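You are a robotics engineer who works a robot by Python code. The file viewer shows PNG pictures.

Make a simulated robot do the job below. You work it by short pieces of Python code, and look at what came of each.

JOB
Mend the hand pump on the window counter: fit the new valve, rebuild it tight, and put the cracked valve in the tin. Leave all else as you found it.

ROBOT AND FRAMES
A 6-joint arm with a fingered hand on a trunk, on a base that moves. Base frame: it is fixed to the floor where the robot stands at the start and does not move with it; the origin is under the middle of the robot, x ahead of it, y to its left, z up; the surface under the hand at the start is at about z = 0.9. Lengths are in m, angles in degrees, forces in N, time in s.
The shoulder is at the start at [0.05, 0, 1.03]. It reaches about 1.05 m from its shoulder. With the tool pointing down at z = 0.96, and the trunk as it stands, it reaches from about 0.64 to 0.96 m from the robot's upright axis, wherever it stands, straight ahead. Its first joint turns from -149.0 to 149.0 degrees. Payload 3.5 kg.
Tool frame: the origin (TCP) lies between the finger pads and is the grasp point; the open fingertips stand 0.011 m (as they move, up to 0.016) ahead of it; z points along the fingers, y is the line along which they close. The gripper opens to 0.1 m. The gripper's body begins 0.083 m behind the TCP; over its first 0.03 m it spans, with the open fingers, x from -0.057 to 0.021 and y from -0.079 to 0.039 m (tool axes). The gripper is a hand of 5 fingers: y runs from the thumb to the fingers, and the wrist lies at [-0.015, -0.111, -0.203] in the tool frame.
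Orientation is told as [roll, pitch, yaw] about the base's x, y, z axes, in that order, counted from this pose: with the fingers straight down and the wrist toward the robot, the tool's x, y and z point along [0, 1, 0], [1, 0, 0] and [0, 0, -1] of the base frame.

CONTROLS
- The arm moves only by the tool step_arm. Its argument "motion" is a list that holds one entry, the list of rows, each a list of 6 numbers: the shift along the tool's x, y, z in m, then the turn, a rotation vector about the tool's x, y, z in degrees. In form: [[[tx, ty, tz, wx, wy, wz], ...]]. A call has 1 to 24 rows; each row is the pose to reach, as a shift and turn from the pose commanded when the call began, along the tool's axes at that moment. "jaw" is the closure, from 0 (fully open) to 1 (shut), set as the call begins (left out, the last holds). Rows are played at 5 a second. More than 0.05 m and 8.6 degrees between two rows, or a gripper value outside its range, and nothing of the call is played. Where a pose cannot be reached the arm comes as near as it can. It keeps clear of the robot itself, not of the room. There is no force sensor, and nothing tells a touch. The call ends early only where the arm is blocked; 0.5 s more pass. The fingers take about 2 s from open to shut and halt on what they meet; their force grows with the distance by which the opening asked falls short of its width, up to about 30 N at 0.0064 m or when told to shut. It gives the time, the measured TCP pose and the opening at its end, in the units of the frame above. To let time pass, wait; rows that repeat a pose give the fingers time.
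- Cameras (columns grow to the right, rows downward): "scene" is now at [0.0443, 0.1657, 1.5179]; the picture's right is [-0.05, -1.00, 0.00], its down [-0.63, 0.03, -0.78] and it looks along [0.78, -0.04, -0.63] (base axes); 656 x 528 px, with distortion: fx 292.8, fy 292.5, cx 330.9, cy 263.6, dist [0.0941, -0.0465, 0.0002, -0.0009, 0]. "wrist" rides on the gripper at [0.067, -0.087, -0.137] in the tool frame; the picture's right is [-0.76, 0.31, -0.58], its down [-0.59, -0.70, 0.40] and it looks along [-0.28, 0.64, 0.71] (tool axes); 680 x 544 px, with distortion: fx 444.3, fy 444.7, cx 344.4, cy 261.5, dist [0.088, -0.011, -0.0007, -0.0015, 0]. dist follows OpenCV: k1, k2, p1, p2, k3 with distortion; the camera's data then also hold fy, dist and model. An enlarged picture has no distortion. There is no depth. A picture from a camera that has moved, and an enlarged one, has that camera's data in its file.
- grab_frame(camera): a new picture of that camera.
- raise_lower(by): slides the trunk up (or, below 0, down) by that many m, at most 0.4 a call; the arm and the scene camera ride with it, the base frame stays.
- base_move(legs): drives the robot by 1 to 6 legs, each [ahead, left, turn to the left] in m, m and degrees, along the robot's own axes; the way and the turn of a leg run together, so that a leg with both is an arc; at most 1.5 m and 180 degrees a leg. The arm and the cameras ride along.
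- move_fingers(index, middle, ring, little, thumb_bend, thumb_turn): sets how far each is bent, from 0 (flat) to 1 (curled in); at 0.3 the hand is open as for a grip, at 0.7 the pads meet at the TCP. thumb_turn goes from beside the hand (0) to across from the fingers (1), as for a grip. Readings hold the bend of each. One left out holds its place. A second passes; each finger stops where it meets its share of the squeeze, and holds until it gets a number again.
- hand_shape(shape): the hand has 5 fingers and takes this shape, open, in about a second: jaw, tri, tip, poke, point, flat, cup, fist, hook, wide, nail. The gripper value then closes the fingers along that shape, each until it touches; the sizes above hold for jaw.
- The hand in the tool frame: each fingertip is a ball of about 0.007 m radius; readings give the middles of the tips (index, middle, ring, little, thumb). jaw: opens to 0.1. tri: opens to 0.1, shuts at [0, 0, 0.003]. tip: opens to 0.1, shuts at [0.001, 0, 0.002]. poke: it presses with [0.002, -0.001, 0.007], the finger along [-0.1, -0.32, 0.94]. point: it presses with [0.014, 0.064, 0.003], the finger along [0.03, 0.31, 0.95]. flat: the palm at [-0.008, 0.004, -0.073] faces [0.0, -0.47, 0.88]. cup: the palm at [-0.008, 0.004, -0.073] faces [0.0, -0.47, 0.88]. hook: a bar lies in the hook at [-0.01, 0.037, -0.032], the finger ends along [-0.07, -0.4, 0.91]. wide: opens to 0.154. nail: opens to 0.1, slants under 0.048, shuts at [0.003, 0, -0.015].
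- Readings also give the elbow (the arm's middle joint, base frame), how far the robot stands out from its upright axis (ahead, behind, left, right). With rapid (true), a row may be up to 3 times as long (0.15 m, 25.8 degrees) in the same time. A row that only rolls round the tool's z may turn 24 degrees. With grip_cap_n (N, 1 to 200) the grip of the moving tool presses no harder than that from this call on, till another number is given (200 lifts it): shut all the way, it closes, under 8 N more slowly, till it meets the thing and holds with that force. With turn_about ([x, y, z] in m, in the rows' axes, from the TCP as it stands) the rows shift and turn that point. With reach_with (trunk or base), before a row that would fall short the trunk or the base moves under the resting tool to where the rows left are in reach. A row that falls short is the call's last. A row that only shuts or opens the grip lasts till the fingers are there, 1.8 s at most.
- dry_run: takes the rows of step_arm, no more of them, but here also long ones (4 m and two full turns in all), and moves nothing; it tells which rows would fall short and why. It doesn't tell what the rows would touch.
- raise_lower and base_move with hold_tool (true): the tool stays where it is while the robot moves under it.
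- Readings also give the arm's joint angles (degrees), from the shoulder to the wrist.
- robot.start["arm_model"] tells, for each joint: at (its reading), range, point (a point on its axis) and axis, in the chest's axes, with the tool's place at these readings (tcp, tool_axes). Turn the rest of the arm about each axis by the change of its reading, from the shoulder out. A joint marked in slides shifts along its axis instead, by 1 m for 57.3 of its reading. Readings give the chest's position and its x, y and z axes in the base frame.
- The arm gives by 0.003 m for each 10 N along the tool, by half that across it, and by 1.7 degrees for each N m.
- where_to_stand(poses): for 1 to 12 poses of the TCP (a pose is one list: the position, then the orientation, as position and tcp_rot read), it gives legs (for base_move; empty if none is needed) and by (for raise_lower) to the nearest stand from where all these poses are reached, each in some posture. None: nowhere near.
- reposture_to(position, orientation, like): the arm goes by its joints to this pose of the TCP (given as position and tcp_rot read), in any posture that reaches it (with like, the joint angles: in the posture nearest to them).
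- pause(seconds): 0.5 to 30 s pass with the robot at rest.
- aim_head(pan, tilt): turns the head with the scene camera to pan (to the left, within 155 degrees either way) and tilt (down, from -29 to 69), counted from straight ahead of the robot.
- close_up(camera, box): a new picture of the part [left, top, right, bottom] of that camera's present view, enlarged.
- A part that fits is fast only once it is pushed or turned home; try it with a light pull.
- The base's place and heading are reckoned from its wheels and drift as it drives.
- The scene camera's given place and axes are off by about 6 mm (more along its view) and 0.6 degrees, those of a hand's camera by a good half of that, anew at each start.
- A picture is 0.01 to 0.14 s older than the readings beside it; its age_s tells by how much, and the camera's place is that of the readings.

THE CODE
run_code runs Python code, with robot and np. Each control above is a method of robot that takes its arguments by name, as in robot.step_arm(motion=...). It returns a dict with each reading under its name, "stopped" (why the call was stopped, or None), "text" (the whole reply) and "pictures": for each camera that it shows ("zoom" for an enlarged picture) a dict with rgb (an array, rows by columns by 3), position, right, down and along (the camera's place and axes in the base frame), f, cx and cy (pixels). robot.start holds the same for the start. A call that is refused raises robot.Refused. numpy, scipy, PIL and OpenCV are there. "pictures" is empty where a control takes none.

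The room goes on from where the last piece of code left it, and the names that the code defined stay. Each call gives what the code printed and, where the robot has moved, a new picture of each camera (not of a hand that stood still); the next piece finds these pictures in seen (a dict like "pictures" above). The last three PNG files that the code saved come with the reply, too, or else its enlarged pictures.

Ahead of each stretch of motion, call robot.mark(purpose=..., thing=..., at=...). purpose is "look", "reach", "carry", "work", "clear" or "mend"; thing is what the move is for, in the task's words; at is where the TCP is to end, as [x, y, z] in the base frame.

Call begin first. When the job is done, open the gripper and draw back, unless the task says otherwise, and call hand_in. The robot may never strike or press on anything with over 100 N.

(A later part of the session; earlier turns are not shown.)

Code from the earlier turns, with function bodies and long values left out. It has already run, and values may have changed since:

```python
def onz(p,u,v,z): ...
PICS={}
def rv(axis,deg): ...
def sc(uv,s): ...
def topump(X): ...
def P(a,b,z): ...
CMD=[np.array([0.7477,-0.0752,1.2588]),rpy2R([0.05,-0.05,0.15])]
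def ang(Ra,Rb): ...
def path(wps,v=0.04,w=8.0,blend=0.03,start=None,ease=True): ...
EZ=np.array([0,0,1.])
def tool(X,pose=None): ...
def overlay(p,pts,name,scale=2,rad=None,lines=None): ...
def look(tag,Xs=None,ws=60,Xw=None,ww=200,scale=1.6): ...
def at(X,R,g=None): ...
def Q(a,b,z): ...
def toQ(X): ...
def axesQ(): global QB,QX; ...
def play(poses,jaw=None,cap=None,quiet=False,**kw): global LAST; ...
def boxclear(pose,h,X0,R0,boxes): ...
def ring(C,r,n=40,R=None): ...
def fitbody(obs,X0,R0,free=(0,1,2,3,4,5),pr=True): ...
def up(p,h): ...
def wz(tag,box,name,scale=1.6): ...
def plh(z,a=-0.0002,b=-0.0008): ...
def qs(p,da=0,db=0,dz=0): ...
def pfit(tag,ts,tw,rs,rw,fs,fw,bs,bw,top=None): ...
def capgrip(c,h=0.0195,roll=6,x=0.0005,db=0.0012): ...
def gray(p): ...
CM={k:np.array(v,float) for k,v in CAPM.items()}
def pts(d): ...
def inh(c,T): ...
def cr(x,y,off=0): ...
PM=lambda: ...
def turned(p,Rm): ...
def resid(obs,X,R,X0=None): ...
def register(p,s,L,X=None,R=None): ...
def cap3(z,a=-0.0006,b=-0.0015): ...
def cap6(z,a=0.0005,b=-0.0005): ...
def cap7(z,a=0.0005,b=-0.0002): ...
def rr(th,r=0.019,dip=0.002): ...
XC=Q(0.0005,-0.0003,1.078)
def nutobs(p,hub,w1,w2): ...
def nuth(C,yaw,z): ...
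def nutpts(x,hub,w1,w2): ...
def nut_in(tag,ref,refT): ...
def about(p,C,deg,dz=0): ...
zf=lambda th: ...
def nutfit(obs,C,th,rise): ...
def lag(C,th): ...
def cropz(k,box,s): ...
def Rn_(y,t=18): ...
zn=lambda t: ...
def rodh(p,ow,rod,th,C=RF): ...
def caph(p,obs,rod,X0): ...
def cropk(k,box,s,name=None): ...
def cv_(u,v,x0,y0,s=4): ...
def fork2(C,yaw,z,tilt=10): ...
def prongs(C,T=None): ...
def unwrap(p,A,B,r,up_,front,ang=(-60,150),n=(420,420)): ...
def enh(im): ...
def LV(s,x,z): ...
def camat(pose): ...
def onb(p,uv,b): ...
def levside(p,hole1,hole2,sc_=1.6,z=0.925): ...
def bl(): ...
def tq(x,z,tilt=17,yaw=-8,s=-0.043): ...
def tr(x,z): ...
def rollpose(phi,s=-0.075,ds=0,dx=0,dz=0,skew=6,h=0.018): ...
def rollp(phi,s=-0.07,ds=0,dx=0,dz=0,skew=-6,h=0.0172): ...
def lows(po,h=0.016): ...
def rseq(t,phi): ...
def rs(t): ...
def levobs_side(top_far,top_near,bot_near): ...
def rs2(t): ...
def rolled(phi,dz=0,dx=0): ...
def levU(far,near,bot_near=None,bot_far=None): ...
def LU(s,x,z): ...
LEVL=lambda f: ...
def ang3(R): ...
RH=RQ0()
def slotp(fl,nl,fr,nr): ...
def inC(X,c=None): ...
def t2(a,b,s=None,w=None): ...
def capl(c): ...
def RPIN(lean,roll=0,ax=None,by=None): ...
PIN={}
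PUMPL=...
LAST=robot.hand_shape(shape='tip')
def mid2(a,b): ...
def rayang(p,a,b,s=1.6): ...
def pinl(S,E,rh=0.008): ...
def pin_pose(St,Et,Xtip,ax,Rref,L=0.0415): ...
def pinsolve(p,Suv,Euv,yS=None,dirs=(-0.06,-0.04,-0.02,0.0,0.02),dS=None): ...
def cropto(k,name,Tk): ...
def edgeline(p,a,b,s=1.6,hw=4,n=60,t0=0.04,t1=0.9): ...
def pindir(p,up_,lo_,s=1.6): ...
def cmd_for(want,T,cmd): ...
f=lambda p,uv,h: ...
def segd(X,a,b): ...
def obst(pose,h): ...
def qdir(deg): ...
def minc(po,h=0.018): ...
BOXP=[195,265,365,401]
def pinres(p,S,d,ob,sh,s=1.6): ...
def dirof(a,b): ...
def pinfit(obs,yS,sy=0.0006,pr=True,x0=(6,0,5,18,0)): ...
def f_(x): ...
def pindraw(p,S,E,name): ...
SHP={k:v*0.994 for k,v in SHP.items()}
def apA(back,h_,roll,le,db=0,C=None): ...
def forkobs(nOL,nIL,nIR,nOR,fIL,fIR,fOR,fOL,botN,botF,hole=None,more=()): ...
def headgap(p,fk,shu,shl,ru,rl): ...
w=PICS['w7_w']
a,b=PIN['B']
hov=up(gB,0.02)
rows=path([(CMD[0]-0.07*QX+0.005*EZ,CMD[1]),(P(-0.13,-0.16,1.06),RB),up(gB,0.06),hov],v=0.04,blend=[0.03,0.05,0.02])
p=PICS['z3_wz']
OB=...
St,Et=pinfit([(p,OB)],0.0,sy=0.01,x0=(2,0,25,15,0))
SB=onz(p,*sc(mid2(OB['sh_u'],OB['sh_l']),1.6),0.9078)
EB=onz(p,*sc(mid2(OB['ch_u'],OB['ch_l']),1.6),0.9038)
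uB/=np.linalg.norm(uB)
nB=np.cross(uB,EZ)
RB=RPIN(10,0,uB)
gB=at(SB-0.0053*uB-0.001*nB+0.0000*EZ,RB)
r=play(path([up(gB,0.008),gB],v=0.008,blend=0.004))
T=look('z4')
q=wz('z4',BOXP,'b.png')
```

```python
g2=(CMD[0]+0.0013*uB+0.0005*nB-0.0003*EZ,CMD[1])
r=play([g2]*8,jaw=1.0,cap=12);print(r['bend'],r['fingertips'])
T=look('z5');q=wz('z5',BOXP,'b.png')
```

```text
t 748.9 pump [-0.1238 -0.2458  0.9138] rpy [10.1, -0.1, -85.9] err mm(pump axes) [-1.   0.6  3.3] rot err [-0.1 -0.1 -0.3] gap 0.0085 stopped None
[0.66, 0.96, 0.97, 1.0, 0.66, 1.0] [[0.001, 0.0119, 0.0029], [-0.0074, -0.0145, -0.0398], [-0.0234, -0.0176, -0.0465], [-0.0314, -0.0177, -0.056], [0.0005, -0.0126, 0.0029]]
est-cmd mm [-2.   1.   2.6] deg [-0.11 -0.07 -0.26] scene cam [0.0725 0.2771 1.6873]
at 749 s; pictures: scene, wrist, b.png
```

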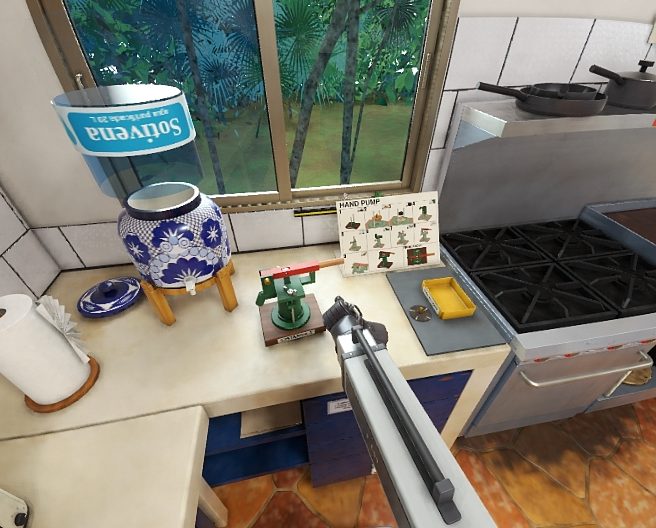

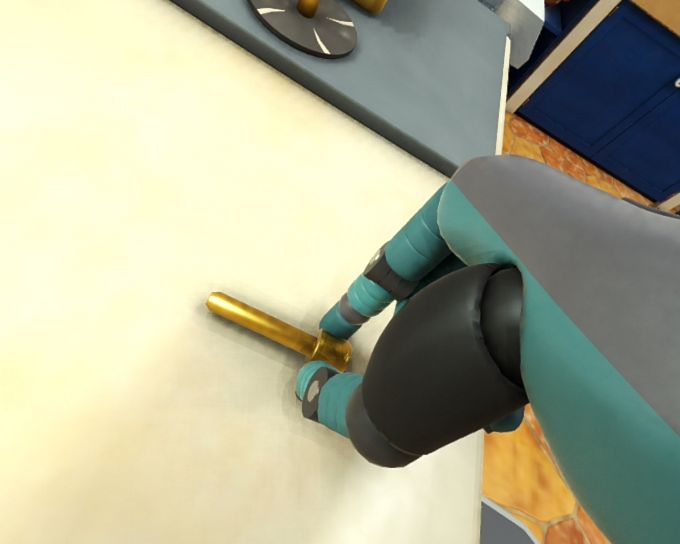

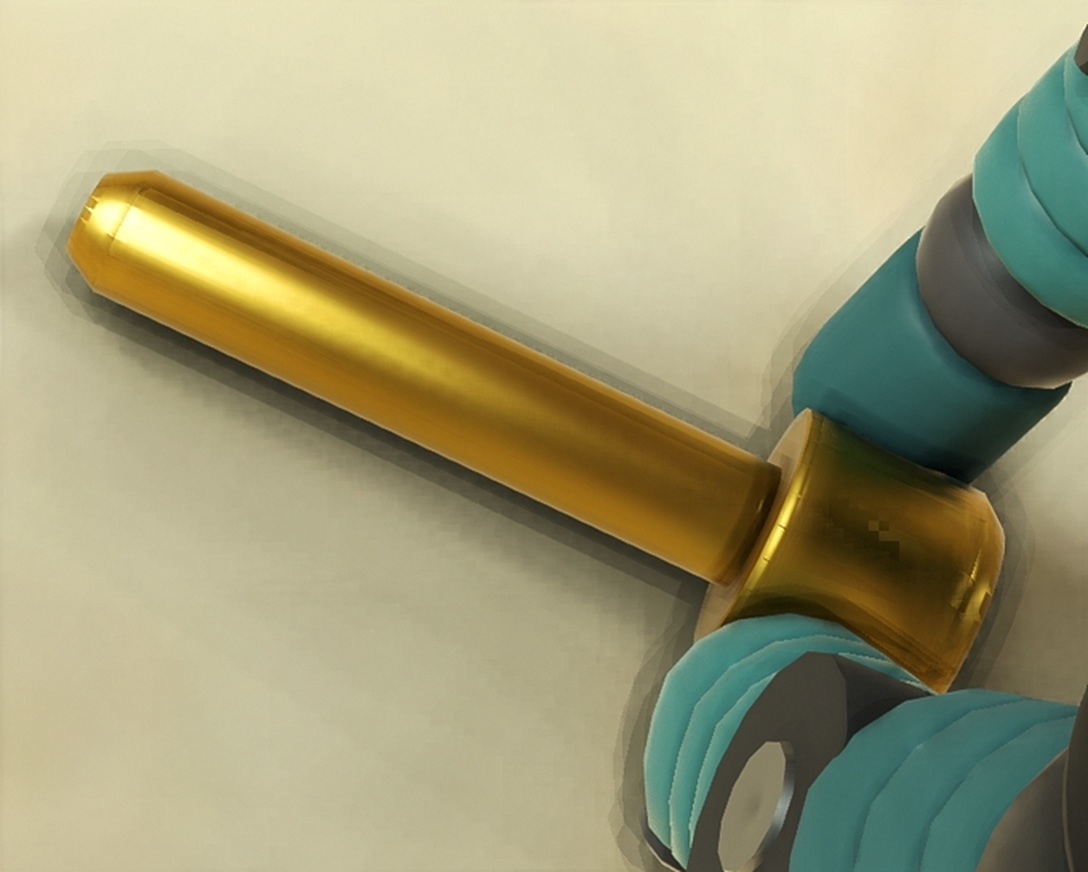

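```python
p=PICS['z5_wzb']
OB=dict(tip_u=(104,174),tip_l=(67,250),ch_u=(157,170),ch_l=(97,292),sh_u=(808,407),rc_u=(984,490),rear_u=(1004,530),shaft_u=[(778,467)],shaft_l=[(712,580)],sh_f=[(767,460),(706,588)],sh_n=[(797,480),(775,535),(740,596)],rear_n=[(985,612),(958,670)])
St,Et=pinfit([(p,OB)],0.0007)
d=(Et-St)/np.linalg.norm(Et-St);c=np.mean([LAST['fingertips'][0],LAST['fingertips'][4]],0)-St;print('along',c@d,'off axis',c-(c@d)*d)
robot.mark(purpose='carry',thing='link pin',at=Q(-0.075,-0.001,1.127).tolist())
r=play([up(CMD,h) for h in (0.003,0.007,0.012,0.015)]);print(r['bend'],r['fingertips'])
T=look('z6');q=wz('z6',BOXP,'b.png')
```

```text
S [0.0059 0.0004 0.0061] E [ 0.0461 -0.0012  0.0159] pitch in tool 13.7 +-0.2 dy -0.039 rms mm 0.111 | E in Q [-0.1309 -0.2228  0.9055] S z 0.9081 yaw -8.5 pitch -3.6
along -0.005708340298188401 off axis [ 0.0004 -0.001  -0.0018]
t 750.0 pump [-0.1239 -0.2462  0.9267] rpy [10.1, -0.1, -85.9] err mm(pump axes) [-1.2  0.2  1.2] rot err [-0.1 -0.1 -0.3] gap 0.0091 stopped None
[0.66, 1.0, 1.0, 1.0, 0.66, 1.0] [[0.002, 0.0123, 0.0025], [-0.0077, -0.0149, -0.0479], [-0.0231, -0.0191, -0.055], [-0.0319, -0.0168, -0.0625], [0.0001, -0.0137, 0.0029]]
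est-cmd mm [-2.   1.1  0.5] deg [-0.12 -0.04 -0.19] scene cam [0.0729 0.2772 1.6872]
at 750 s; pictures: scene, wrist, b.png
```

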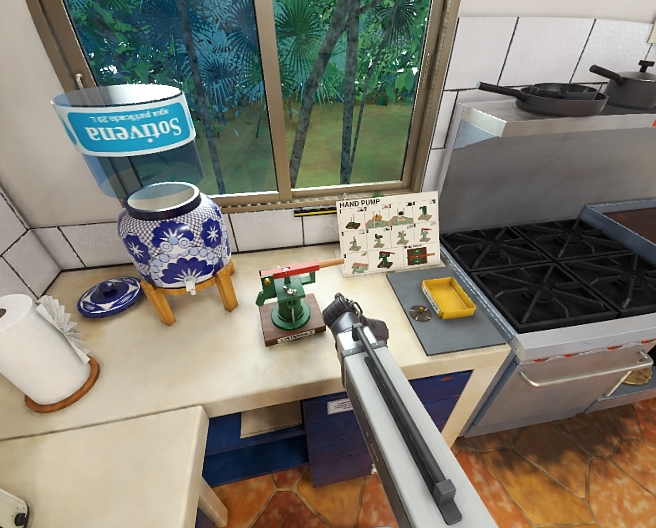

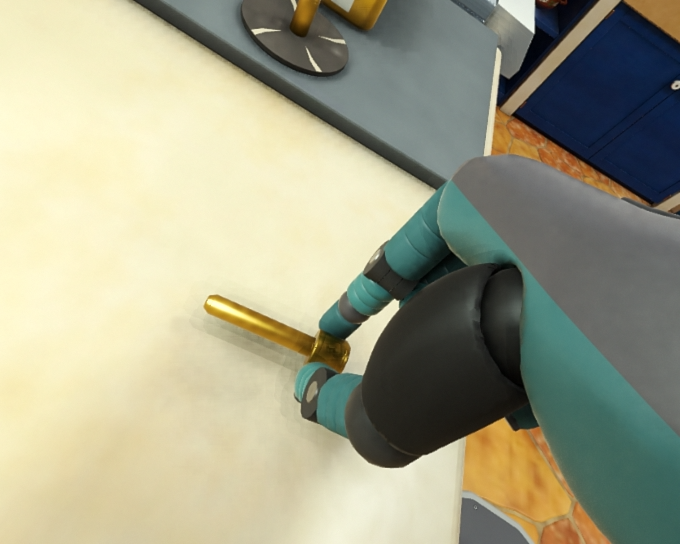

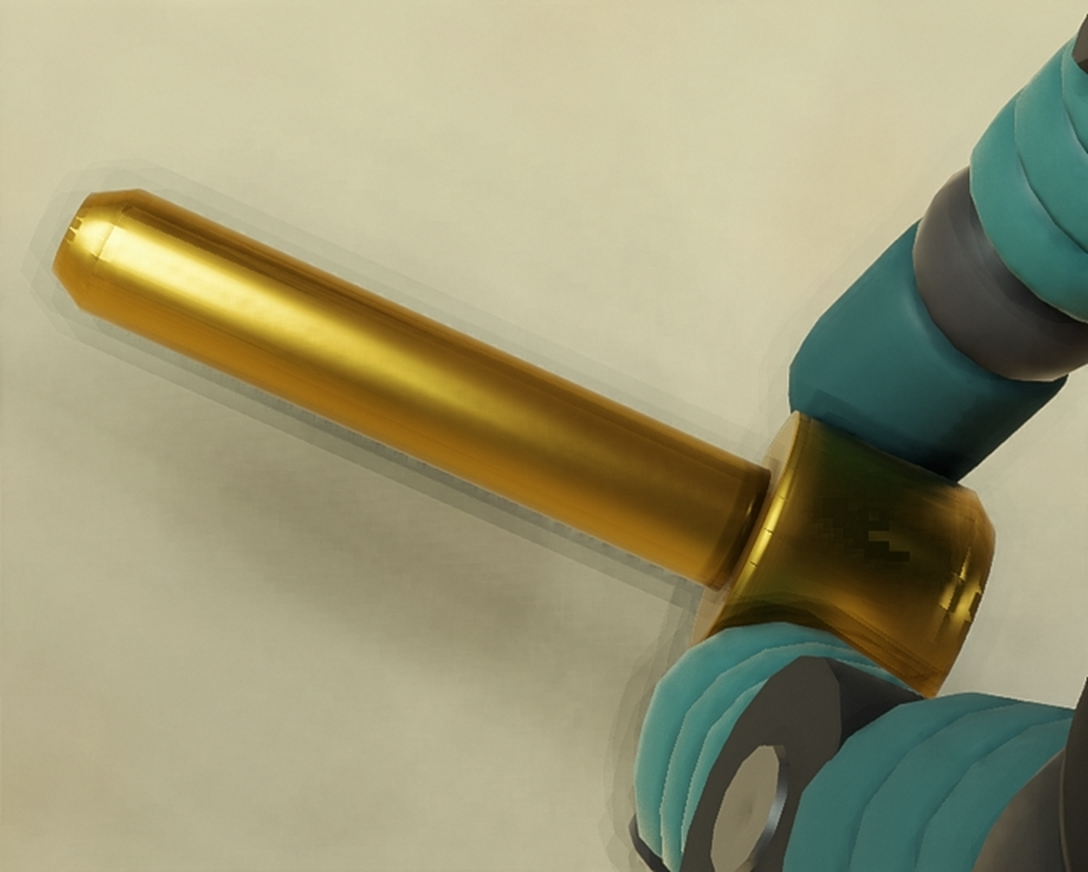

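```python
p=PICS['z6_wzb']
OB=dict(tip_u=(89,193),tip_l=(52,269),ch_u=(141,189),ch_l=(83,311),sh_u=(797,410),rc_u=(976,490),rear_u=(996,530),shaft_u=[(768,470)],shaft_l=[(700,585)],sh_f=[(762,465),(700,592)],sh_n=[(786,482),(765,537),(730,602)],rear_n=[(978,612),(950,672)])
St,Et=pinfit([(p,OB)],0.0003)
Ed=St+0.0415*dirof(18,0.0)
AXL=rv(EZ,-1.3)@QX;HL=Q(-0.0145,-0.0012,1.1242)
pre=pin_pose(St,Ed,HL-0.016*AXL+0.001*EZ,AXL,RPIN(18))
PUMPP=PUMPL+[((-0.035,0.052,0.038),(-0.019,0.068,0.054))]
rows=path([up(CMD,0.04),(Q(-0.155,-0.1,1.12),pre[1]),(pre[0]-0.045*AXL+0.004*EZ,pre[1]),pre],v=0.03,w=6,blend=[0.025,0.04,0.02])
print(len(rows),[boxclear(p_,0.015,XC,RH,PUMPP)[0] for p_ in rows]);print([toQ(tool(Ed,p_)).round(3).tolist() for p_ in rows])
for x in (0.045,0.05,0.054): print(x,[boxclear((pre[0]+x*AXL,pre[1]),h_,XC,RH,PUMPP[3:4]+PUMPP[-1:]) for h_ in (0.014,0.019,0.021)])
r=play(rows);print(r['bend'],r['fingertips'],r['joint angles'])
T=look('z7',Xw=HL+0.015*QB,ww=330)
q=wz('z7',BOXP,'a.png')
```

```text
S [ 0.0061 -0.      0.0064] E [ 0.0461 -0.002   0.0172] pitch in tool 15.2 +-0.2 dy -0.048 rms mm 0.110 | E in Q [-0.1305 -0.2219  0.9171] S z 0.9208 yaw -7.9 pitch -5.1
14 [0.0837, 0.0826, 0.0853, 0.0871, 0.0966, 0.1105, 0.1016, 0.0902, 0.0757, 0.0608, 0.0539, 0.038, 0.0234, 0.0193]
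[[-0.129, -0.225, 0.931], [-0.128, -0.219, 0.96], [-0.124, -0.201, 0.986], [-0.121, -0.182, 1.01], [-0.117, -0.163, 1.035], [-0.114, -0.144, 1.06], [-0.11, -0.125, 1.084], [-0.105, -0.103, 1.105], [-0.098, -0.077, 1.118], [-0.09, -0.048, 1.123], [-0.082, -0.02, 1.127], [-0.062, -0.001, 1.128], [-0.041, -0.001, 1.126], [-0.03, -0.001, 1.125]]
0.045 [(0.0142, 'th'), (0.012, 'th'), (0.0112, 'th')]
0.05 [(0.0106, 'th'), (0.0081, 'th'), (0.0071, 'th')]
0.054 [(0.0081, 'th'), (0.0053, 'th'), (0.0042, 'th')]
t 753.2 pump [-0.0553 -0.0191  1.1295] rpy [17.7, 0.1, -76.5] err mm(pump axes) [ 1.5 -0.5  0.1] rot err [ 0.   0.3 -0. ] gap 0.008 stopped None
[0.66, 1.0, 1.0, 1.0, 0.66, 1.0] [[0.001, 0.012, 0.0027], [-0.008, -0.0156, -0.0485], [-0.0231, -0.0191, -0.055], [-0.0313, -0.0164, -0.0626], [0.0004, -0.014, 0.0023]] [-33.8, 101.3, 0.0, 7.5, -40.7, -97.5, 109.4]
est-cmd mm [ 1.4 -0.6 -0.3] deg [0.07 0.29 0.03] scene cam [0.073  0.278  1.6871]
at 753 s; pictures: scene, wrist, b.png, a.png
```

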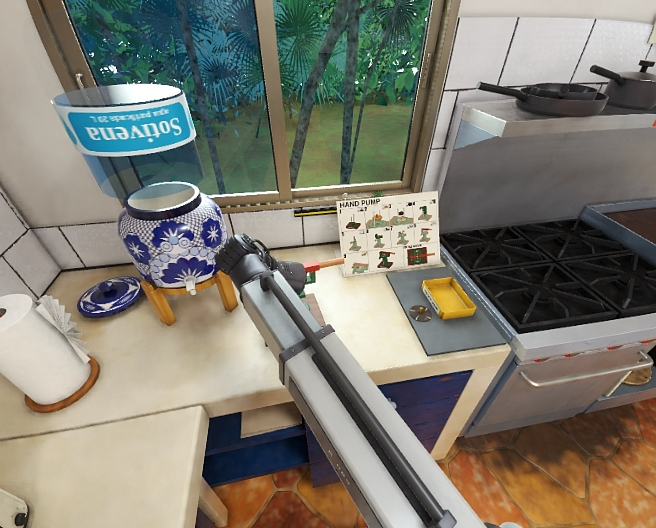

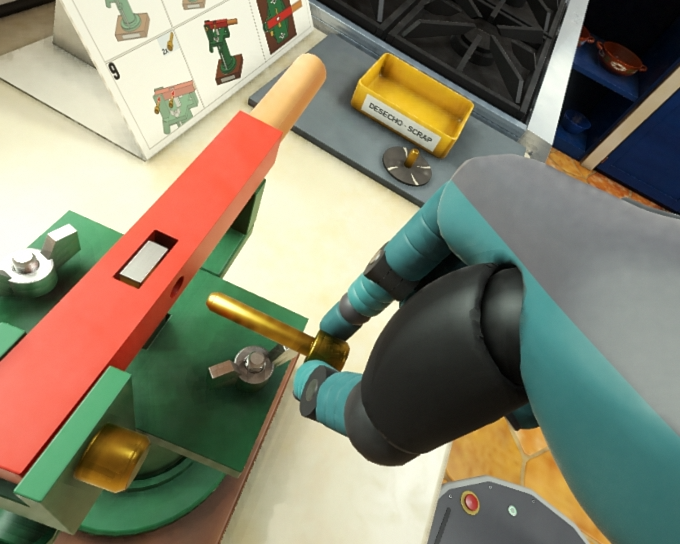

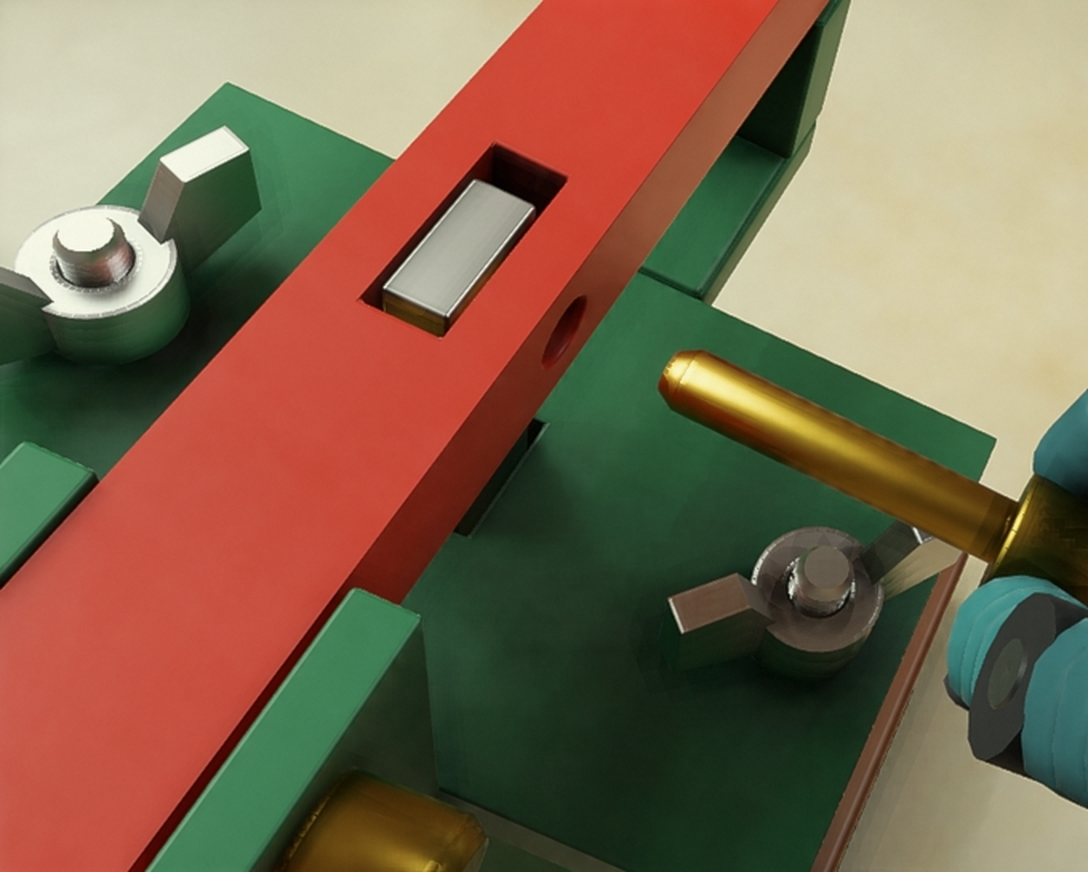

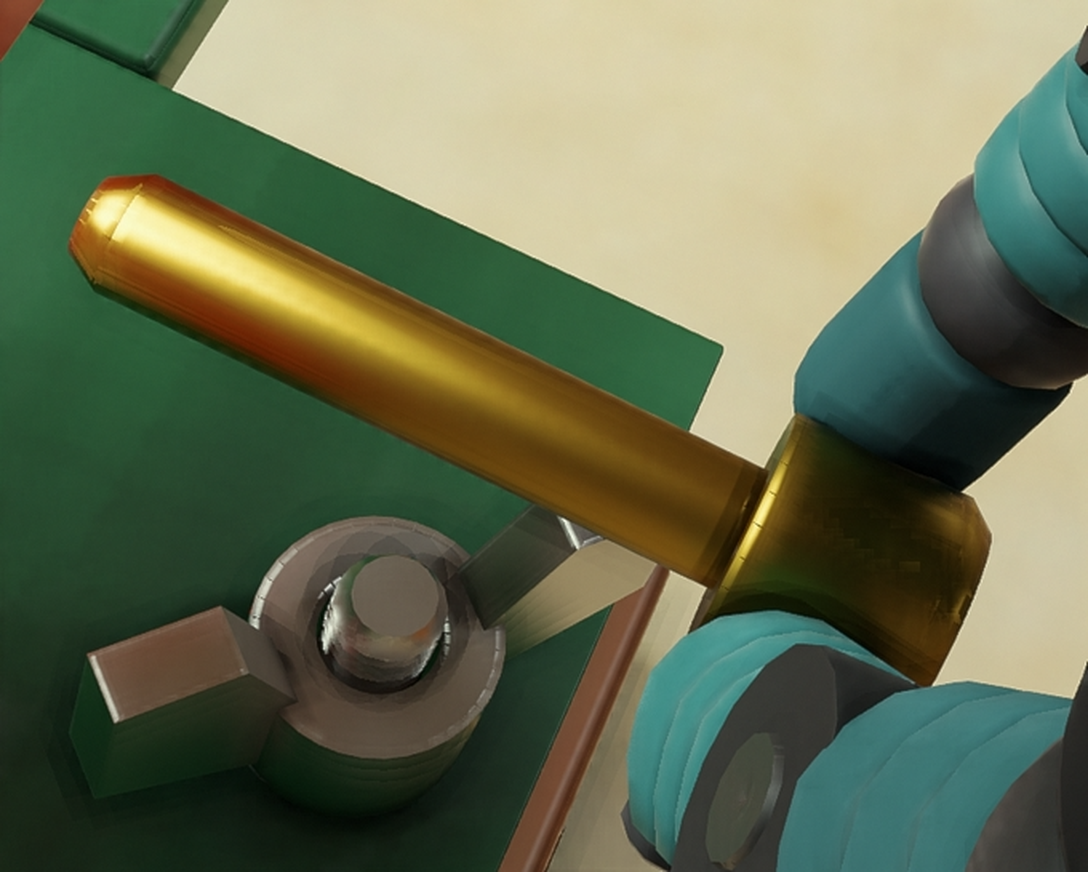

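```python
p9=PICS['z7_wza'];w=PICS['z7_wz'];wf=PICS['z7_w'];T=w['T']
OB9=dict(tip_u=(106,178),tip_l=(69,247),ch_u=(158,174),ch_l=(98,291),sh_u=(797,413),rc_u=(973,497),rear_u=(991,533),shaft_u=[(762,467)],shaft_l=[(705,585)],sh_f=[(765,465),(692,625)],rear_n=[(968,610),(940,675)])
S9,E9=pinfit([(p9,OB9)],0.0001);pindraw(p9,S9,E9,'a.png')
ow=[('p',(-0.012,0,0.011),(564,331))]+slotp((357,300),(442,338),(494,141),(570,176))+levU([(540,0),(0,590)],[(779,0),(125,870)],[(829,0),(402,603)])
of=[('p',(0.012,-0.0995,0.022),(241,110)),('p',(-0.012,-0.0995,0.022),(282,132)),('p',(-0.012,0.072,0.022),(22,474))]
cL=fitbody([(w,1.6,ow),(wf,1,of)],Q(-0.002,-0.001,1.113),RH)[:2];print(ang3(cL[1]))
HLa=cL[0]+cL[1]@np.array([-0.012,0,0.011]);print('link hole',toQ(HLa))
ob=forkobs(None,None,(354,588),(421,615),None,(98,475),(24,441),None,None,None,None,[('p',CM['NR'],(997,439)),('p',CM['FR'],(227,82))])
of2=forkobs((39,504),(12,492),None,None,None,None,None,None,(78,537),None,None,[('p',CM['NL'],(241,471))])
c9=fitbody([(w,1.6,ob),(wf,1,of2)],Q(-0.001,-0.0013,1.078),RH,(0,1,2,5))[:2]
print('by cap',toQ(onz(w,*sc((564,331),1.6),c9[0][2]+0.0466)))
d=pindir(p9,((158,174),(762,467)),((98,291),(705,585)))
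```

```text
S [0.0061 0.0004 0.0071] E [0.0455 0.001  0.02  ] pitch in tool 18.1 +-0.4 dy 0.015 rms mm 0.105 | E in Q [-0.0291 -0.0027  1.1238] S z 1.1241 yaw -2.2 pitch -0.4
Q [-0.0012 -0.0033  1.1106] P [ 0.0215 -0.0112  1.1106] rot about a,b,z (Q) [-0.24 -0.46 -1.02] res mm max/rms 0.6 0.25
roll -0.5 pitch(pivot end up) -0.2 Qyaw -1.0
link hole [-0.0133 -0.003   1.1215]
Q [-0.0021 -0.0024  1.0775] P [ 0.0205 -0.0105  1.0775] rot about a,b,z (Q) [ 0.    0.   -0.32] res mm max/rms 2.02 0.59
by cap [-0.0139 -0.0017  1.1241]
  edge sd 0.1 48
  edge sd 0.11 48
  dir tool [0.947 0.019 0.321] pitch in tool 18.7 axis distance 0.1799 (r=4mm) world yaw -2.4 pitch -1.0
at 753 s; pictures: a.png
```

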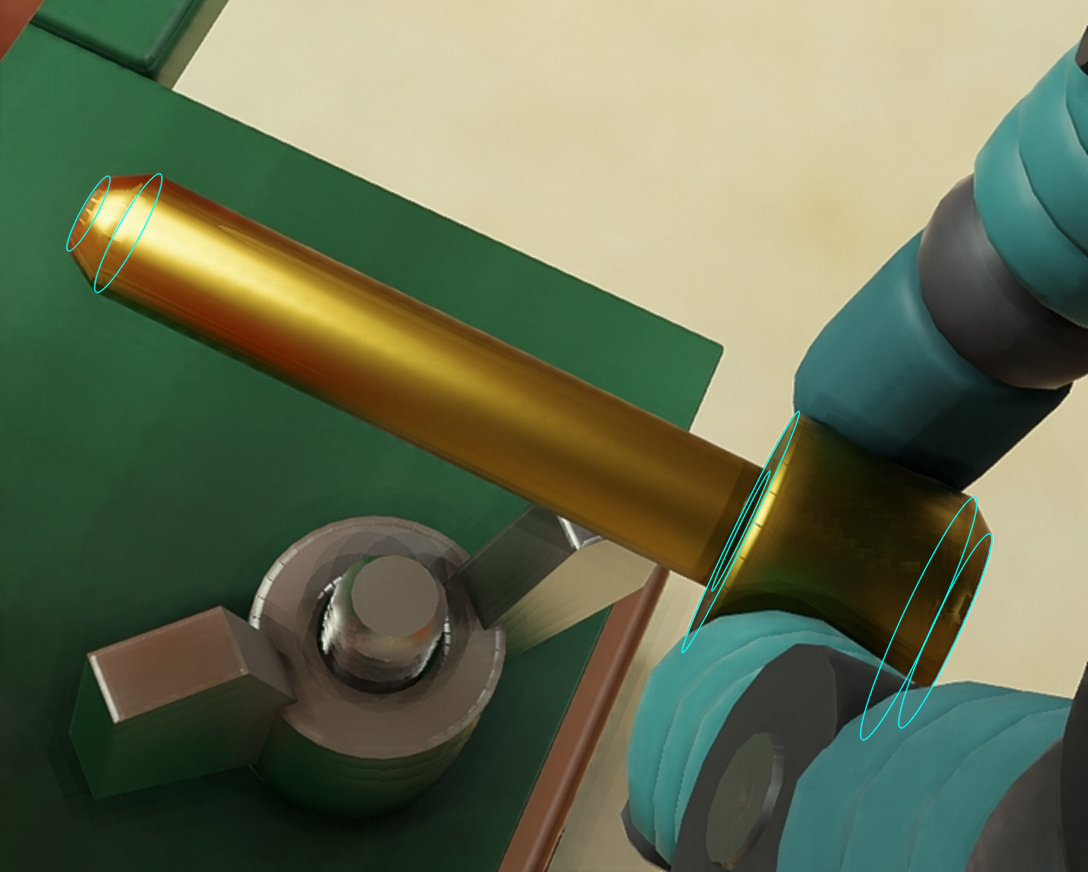

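```python
import inspect
T=PICS['z7_wz']['T']
hole=Q(-0.0138,-0.002,1.1235)
want=pin_pose(S9,E9,hole-0.0052*AXL,AXL,T[1]);tg=cmd_for(want,T,CMD)
print(toQ(tg[0]),toQ(CMD[0]),ang(tg[1],CMD[1]))
robot.mark(purpose='carry',thing='link pin',at=[float(x) for x in tg[0]])
play(path([tg],v=0.005,w=2)+[tg])
look('z8')
p=wz('z8',BOXP,'a.png')
pindraw(p,S9,E9,'b.png')
```

```text
[-0.0698  0.0003  1.1287] [-0.0798  0.0003  1.1294] 0.9487899394991032
t 754.5 pump [-0.0471 -0.0176  1.1291] rpy [18.3, -0.1, -75.9] err mm(pump axes) [-0.2 -0.5  0.4] rot err [-0.1  0.1 -0.3] gap 0.0082 stopped None
est-cmd mm [-0.5 -0.1 -0.1] deg [-0.09  0.08 -0.28] scene cam [0.0729 0.278  1.6871]
at 754 s; pictures: scene, wrist, a.png, b.png
```

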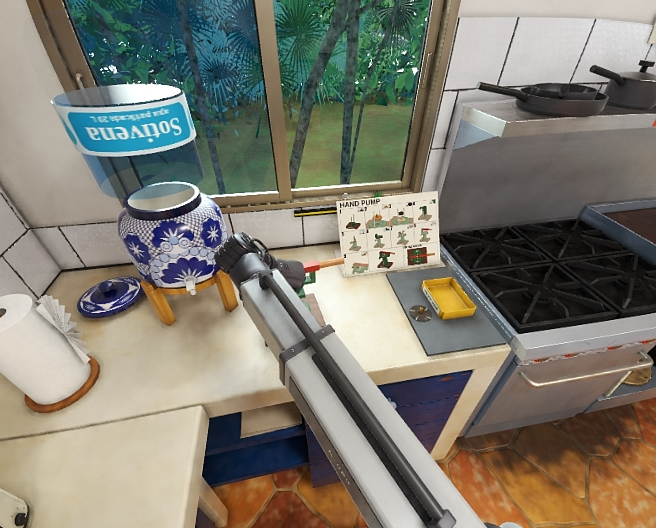

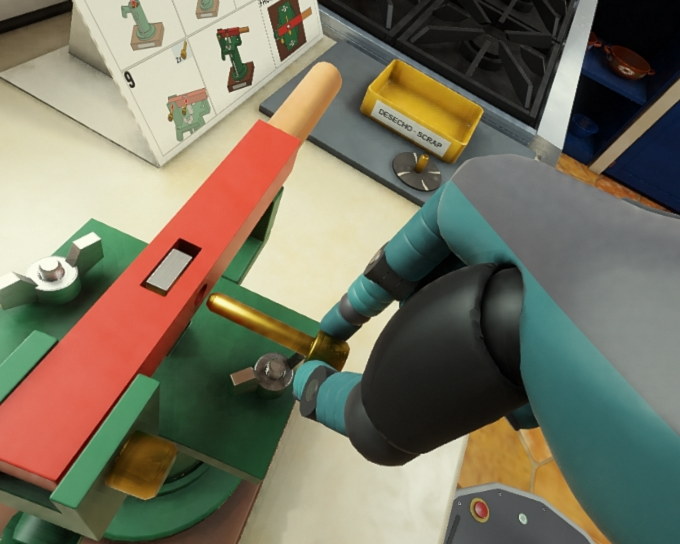

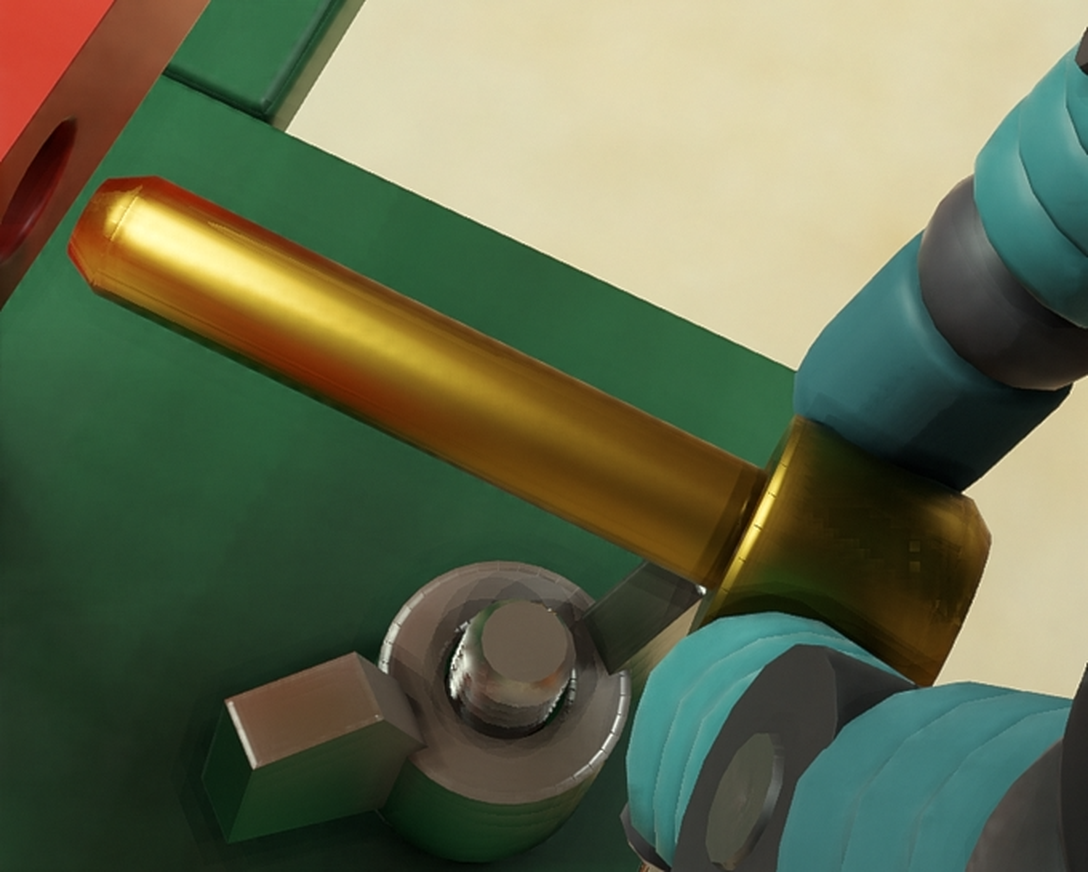

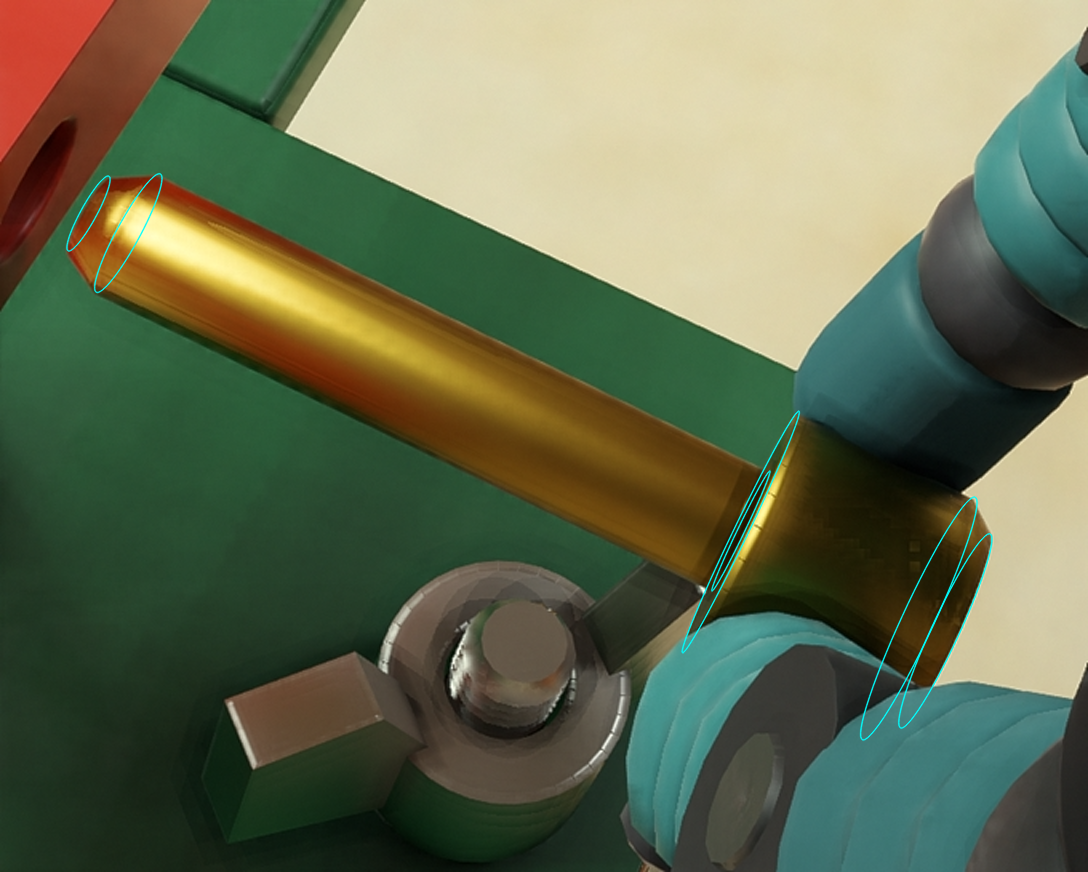

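```python
p2=wz('z8',[140,225,270,329],'c.png')
T=p2['T'];Ew=T[0]+T[1]@E9;d=T[1]@(E9-S9);d/=np.linalg.norm(d)
print('E in Q',toQ(Ew).round(4),SHP)
y=np.cross(EZ,d);y/=np.linalg.norm(y);R=np.c_[y,np.cross(d,y),d]
t=(hole-Ew)@d;print(t)
overlay(p2,[Ew+t*d],'d.png',1.6,lines=[ring(Ew+t*d,0.0048,60,R),ring(Ew,0.004,60,R)])
```

```text
E in Q [-0.0208 -0.0013  1.1239] {'Lt': np.float64(0.04412328286712476), 'rt': np.float64(0.002527046372060018), 'Lc': np.float64(0.041439180872625894), 'rs': np.float64(0.003999737946716509), 'rh': np.float64(0.00804526690265858), 'Lh': np.float64(-0.01216318380820098), 'Lr': np.float64(-0.01398750777672753), 'rr_': np.float64(0.006431899005048099)}
0.0069974096644756295
at 754 s; pictures: c.png, d.png
```

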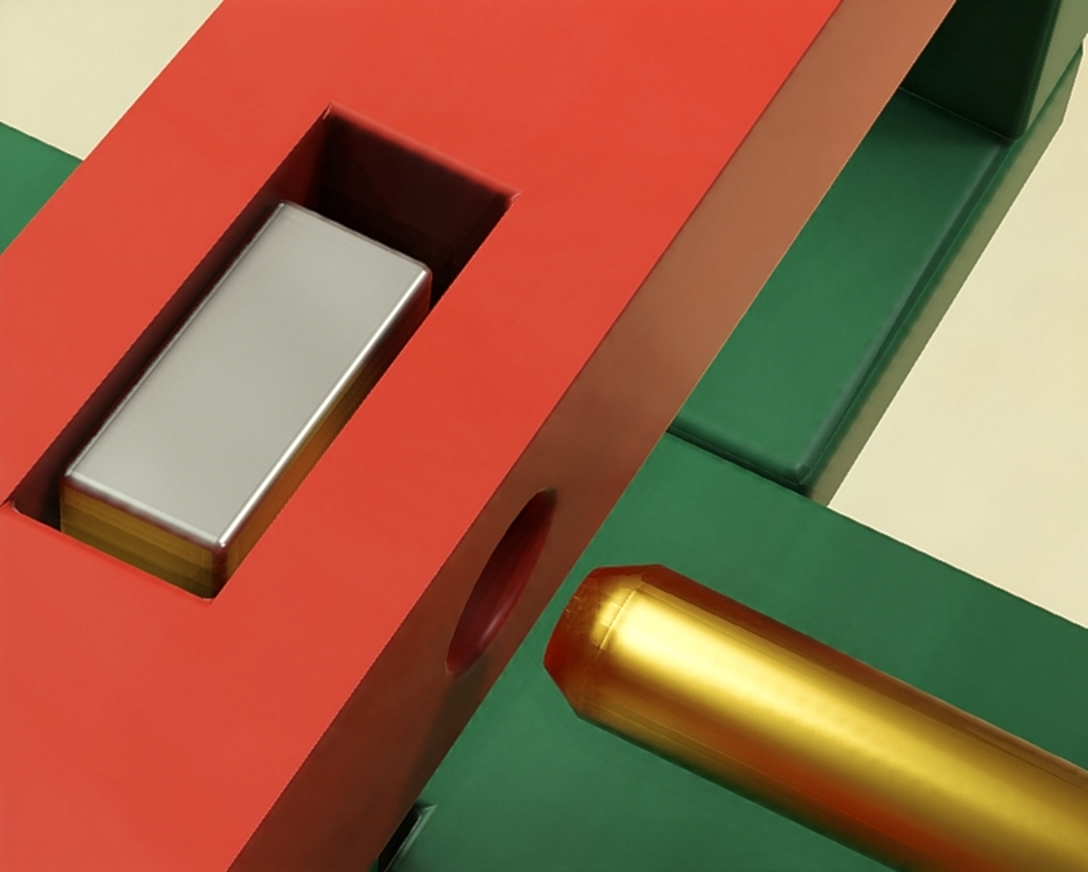

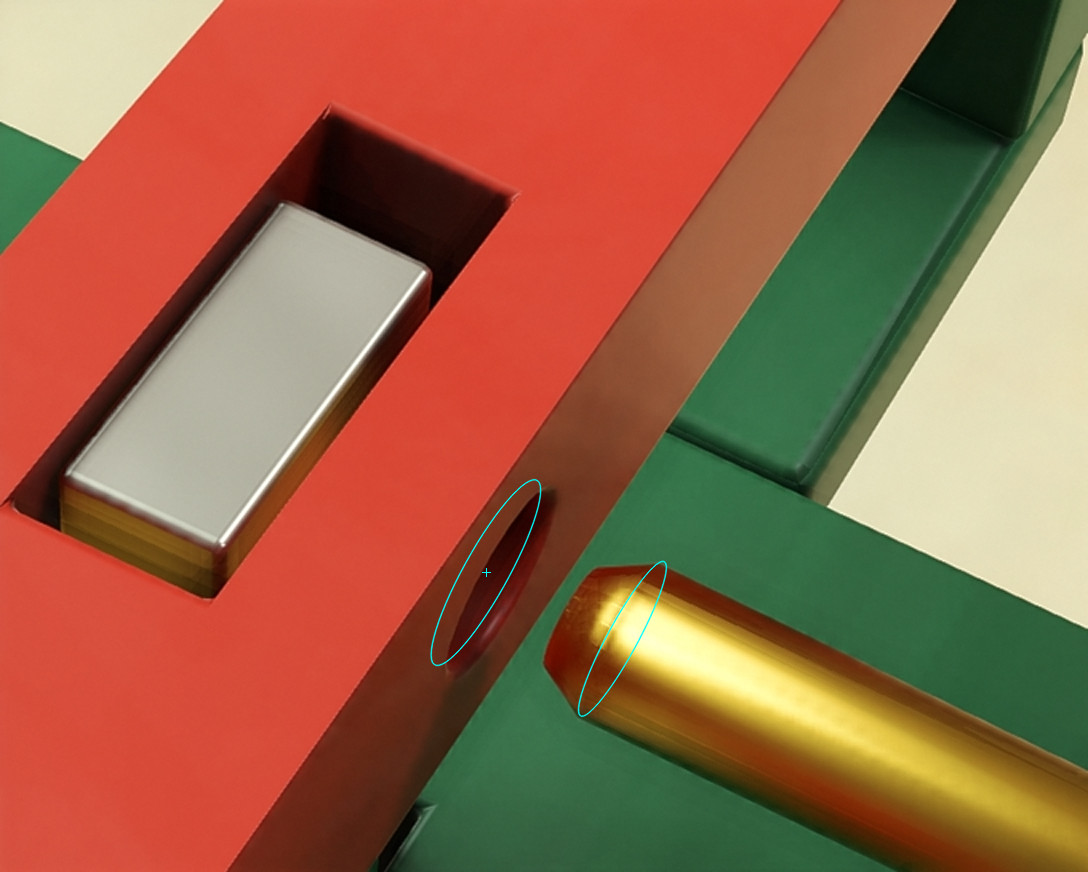

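```python
for z in (1.1205,1.1215,1.1225,1.1235,1.1245,1.1255):
    X=onz(p2,*sc((500.5,582.5),1.6),z);r=X-Ew
    print(z,toQ(X).round(4),'along %.4f lateral %.4f vertical %.4f'%(r@d,r@y,r@np.cross(d,y)))
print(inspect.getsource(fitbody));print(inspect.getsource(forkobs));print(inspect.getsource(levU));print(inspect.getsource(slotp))
import linecache
ks=[k for k in linecache.cache if 'z7_' in ''.join(linecache.cache[k][2])] if True else []
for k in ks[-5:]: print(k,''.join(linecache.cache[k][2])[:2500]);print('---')
```

```text
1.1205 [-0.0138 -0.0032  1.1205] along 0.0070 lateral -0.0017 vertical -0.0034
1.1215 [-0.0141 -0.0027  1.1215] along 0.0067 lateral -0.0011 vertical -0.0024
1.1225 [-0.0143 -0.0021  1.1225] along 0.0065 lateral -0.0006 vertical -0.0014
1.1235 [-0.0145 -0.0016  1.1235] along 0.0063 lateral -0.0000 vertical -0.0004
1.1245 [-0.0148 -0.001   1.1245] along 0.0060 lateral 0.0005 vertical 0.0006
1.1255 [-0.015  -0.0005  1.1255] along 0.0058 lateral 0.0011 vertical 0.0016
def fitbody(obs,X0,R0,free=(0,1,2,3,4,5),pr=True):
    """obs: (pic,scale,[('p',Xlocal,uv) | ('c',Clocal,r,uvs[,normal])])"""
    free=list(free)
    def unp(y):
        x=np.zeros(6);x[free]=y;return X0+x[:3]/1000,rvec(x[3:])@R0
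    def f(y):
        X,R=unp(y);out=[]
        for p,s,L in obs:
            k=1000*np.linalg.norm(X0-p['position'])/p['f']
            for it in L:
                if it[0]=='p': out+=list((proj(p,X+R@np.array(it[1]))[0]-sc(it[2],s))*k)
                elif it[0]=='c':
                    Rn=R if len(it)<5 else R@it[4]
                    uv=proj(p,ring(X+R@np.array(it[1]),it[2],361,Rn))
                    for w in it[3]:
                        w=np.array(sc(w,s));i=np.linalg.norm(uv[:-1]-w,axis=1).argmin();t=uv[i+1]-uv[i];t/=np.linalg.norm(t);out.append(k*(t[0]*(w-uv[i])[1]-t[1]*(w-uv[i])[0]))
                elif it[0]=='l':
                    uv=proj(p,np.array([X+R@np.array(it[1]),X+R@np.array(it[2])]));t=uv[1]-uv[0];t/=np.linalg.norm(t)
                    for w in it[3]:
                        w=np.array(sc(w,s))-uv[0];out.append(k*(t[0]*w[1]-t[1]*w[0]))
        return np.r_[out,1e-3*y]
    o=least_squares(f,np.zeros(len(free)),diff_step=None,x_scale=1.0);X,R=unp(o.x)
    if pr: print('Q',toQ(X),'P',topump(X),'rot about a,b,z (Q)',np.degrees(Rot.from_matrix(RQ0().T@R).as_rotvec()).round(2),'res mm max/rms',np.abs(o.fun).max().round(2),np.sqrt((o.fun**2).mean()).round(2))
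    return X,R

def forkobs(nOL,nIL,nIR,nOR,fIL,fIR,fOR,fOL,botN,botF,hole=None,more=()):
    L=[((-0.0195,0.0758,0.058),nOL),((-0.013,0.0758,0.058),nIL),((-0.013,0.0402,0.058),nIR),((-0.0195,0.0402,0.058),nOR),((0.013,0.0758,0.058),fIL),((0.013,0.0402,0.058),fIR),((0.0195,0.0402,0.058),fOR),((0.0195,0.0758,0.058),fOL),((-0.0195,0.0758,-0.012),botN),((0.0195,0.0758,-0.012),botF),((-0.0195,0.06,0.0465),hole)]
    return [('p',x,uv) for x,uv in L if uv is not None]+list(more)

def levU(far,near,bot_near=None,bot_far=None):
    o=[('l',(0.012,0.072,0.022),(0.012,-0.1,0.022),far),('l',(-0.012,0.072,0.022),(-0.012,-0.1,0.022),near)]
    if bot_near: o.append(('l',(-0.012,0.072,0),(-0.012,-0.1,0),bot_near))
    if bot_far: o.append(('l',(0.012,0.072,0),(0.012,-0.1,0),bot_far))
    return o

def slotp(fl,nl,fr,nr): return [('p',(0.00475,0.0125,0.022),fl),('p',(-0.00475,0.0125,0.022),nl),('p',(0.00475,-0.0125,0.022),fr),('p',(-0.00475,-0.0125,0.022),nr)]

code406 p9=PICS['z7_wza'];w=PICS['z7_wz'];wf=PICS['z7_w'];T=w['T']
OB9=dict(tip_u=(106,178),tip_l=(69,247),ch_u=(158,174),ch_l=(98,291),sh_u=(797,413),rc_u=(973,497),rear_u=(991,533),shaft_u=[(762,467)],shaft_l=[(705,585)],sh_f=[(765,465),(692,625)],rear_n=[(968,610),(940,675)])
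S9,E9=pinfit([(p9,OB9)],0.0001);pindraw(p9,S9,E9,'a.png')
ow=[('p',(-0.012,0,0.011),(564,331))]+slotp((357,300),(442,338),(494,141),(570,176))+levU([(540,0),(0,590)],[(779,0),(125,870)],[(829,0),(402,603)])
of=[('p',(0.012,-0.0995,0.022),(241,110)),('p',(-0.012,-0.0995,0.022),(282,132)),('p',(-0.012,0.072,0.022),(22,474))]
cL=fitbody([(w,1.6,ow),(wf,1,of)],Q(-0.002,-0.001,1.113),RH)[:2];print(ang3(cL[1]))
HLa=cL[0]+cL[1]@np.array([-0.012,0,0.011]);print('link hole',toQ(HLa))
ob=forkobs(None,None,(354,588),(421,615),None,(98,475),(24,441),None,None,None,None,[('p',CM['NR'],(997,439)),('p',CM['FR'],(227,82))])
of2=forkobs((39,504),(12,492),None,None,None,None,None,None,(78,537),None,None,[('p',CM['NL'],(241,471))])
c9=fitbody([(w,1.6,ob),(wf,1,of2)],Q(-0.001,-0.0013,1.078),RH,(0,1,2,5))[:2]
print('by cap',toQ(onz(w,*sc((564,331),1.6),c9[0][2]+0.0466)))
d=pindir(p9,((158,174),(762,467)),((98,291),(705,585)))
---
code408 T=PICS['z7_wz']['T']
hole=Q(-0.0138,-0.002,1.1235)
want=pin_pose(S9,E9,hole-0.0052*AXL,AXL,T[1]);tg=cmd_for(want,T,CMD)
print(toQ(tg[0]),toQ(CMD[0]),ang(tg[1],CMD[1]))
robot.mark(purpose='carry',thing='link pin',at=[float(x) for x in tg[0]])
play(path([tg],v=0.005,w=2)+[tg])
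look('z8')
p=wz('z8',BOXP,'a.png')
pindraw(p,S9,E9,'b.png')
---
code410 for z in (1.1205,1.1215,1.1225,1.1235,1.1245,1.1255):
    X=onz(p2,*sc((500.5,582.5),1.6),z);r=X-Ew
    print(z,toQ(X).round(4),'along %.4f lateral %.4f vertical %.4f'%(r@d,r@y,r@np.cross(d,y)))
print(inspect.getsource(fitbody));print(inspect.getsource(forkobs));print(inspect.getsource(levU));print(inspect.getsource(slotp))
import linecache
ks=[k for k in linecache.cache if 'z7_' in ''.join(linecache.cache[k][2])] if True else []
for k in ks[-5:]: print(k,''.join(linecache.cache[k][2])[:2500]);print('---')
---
at 754 s; pictures: none, as the robot has not moved
```

```python
tg=(CMD[0]+0.0072*AXL+np.array([0,0,-0.0002]),CMD[1].copy())
robot.mark(purpose='work',thing='link pin',at=[float(x) for x in tg[0]+0.03*AXL])
play(path([tg],v=0.003,w=2,ease=False)+[tg])
look('z9')
p=wz('z9',BOXP,'a.png')
pindraw(p,S9,E9,'a.png')
p2=wz('z9',[150,235,280,339],'c.png')
T=p2['T'];print(toQ(T[0]+T[1]@E9).round(4))
```

```text
t 755.4 pump [-0.0392 -0.0147  1.1283] rpy [18.3, -0.1, -76.0] err mm(pump axes) [ 0.6  1.6 -0.2] rot err [-0.1  0.1 -0.4] gap 0.0082 stopped None
est-cmd mm [-0.5  2.2 -0.2] deg [-0.12  0.06 -0.36] scene cam [0.073  0.278  1.6871]
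[-0.0133  0.0007  1.1236]
at 755 s; pictures: scene, wrist, a.png, c.png
```

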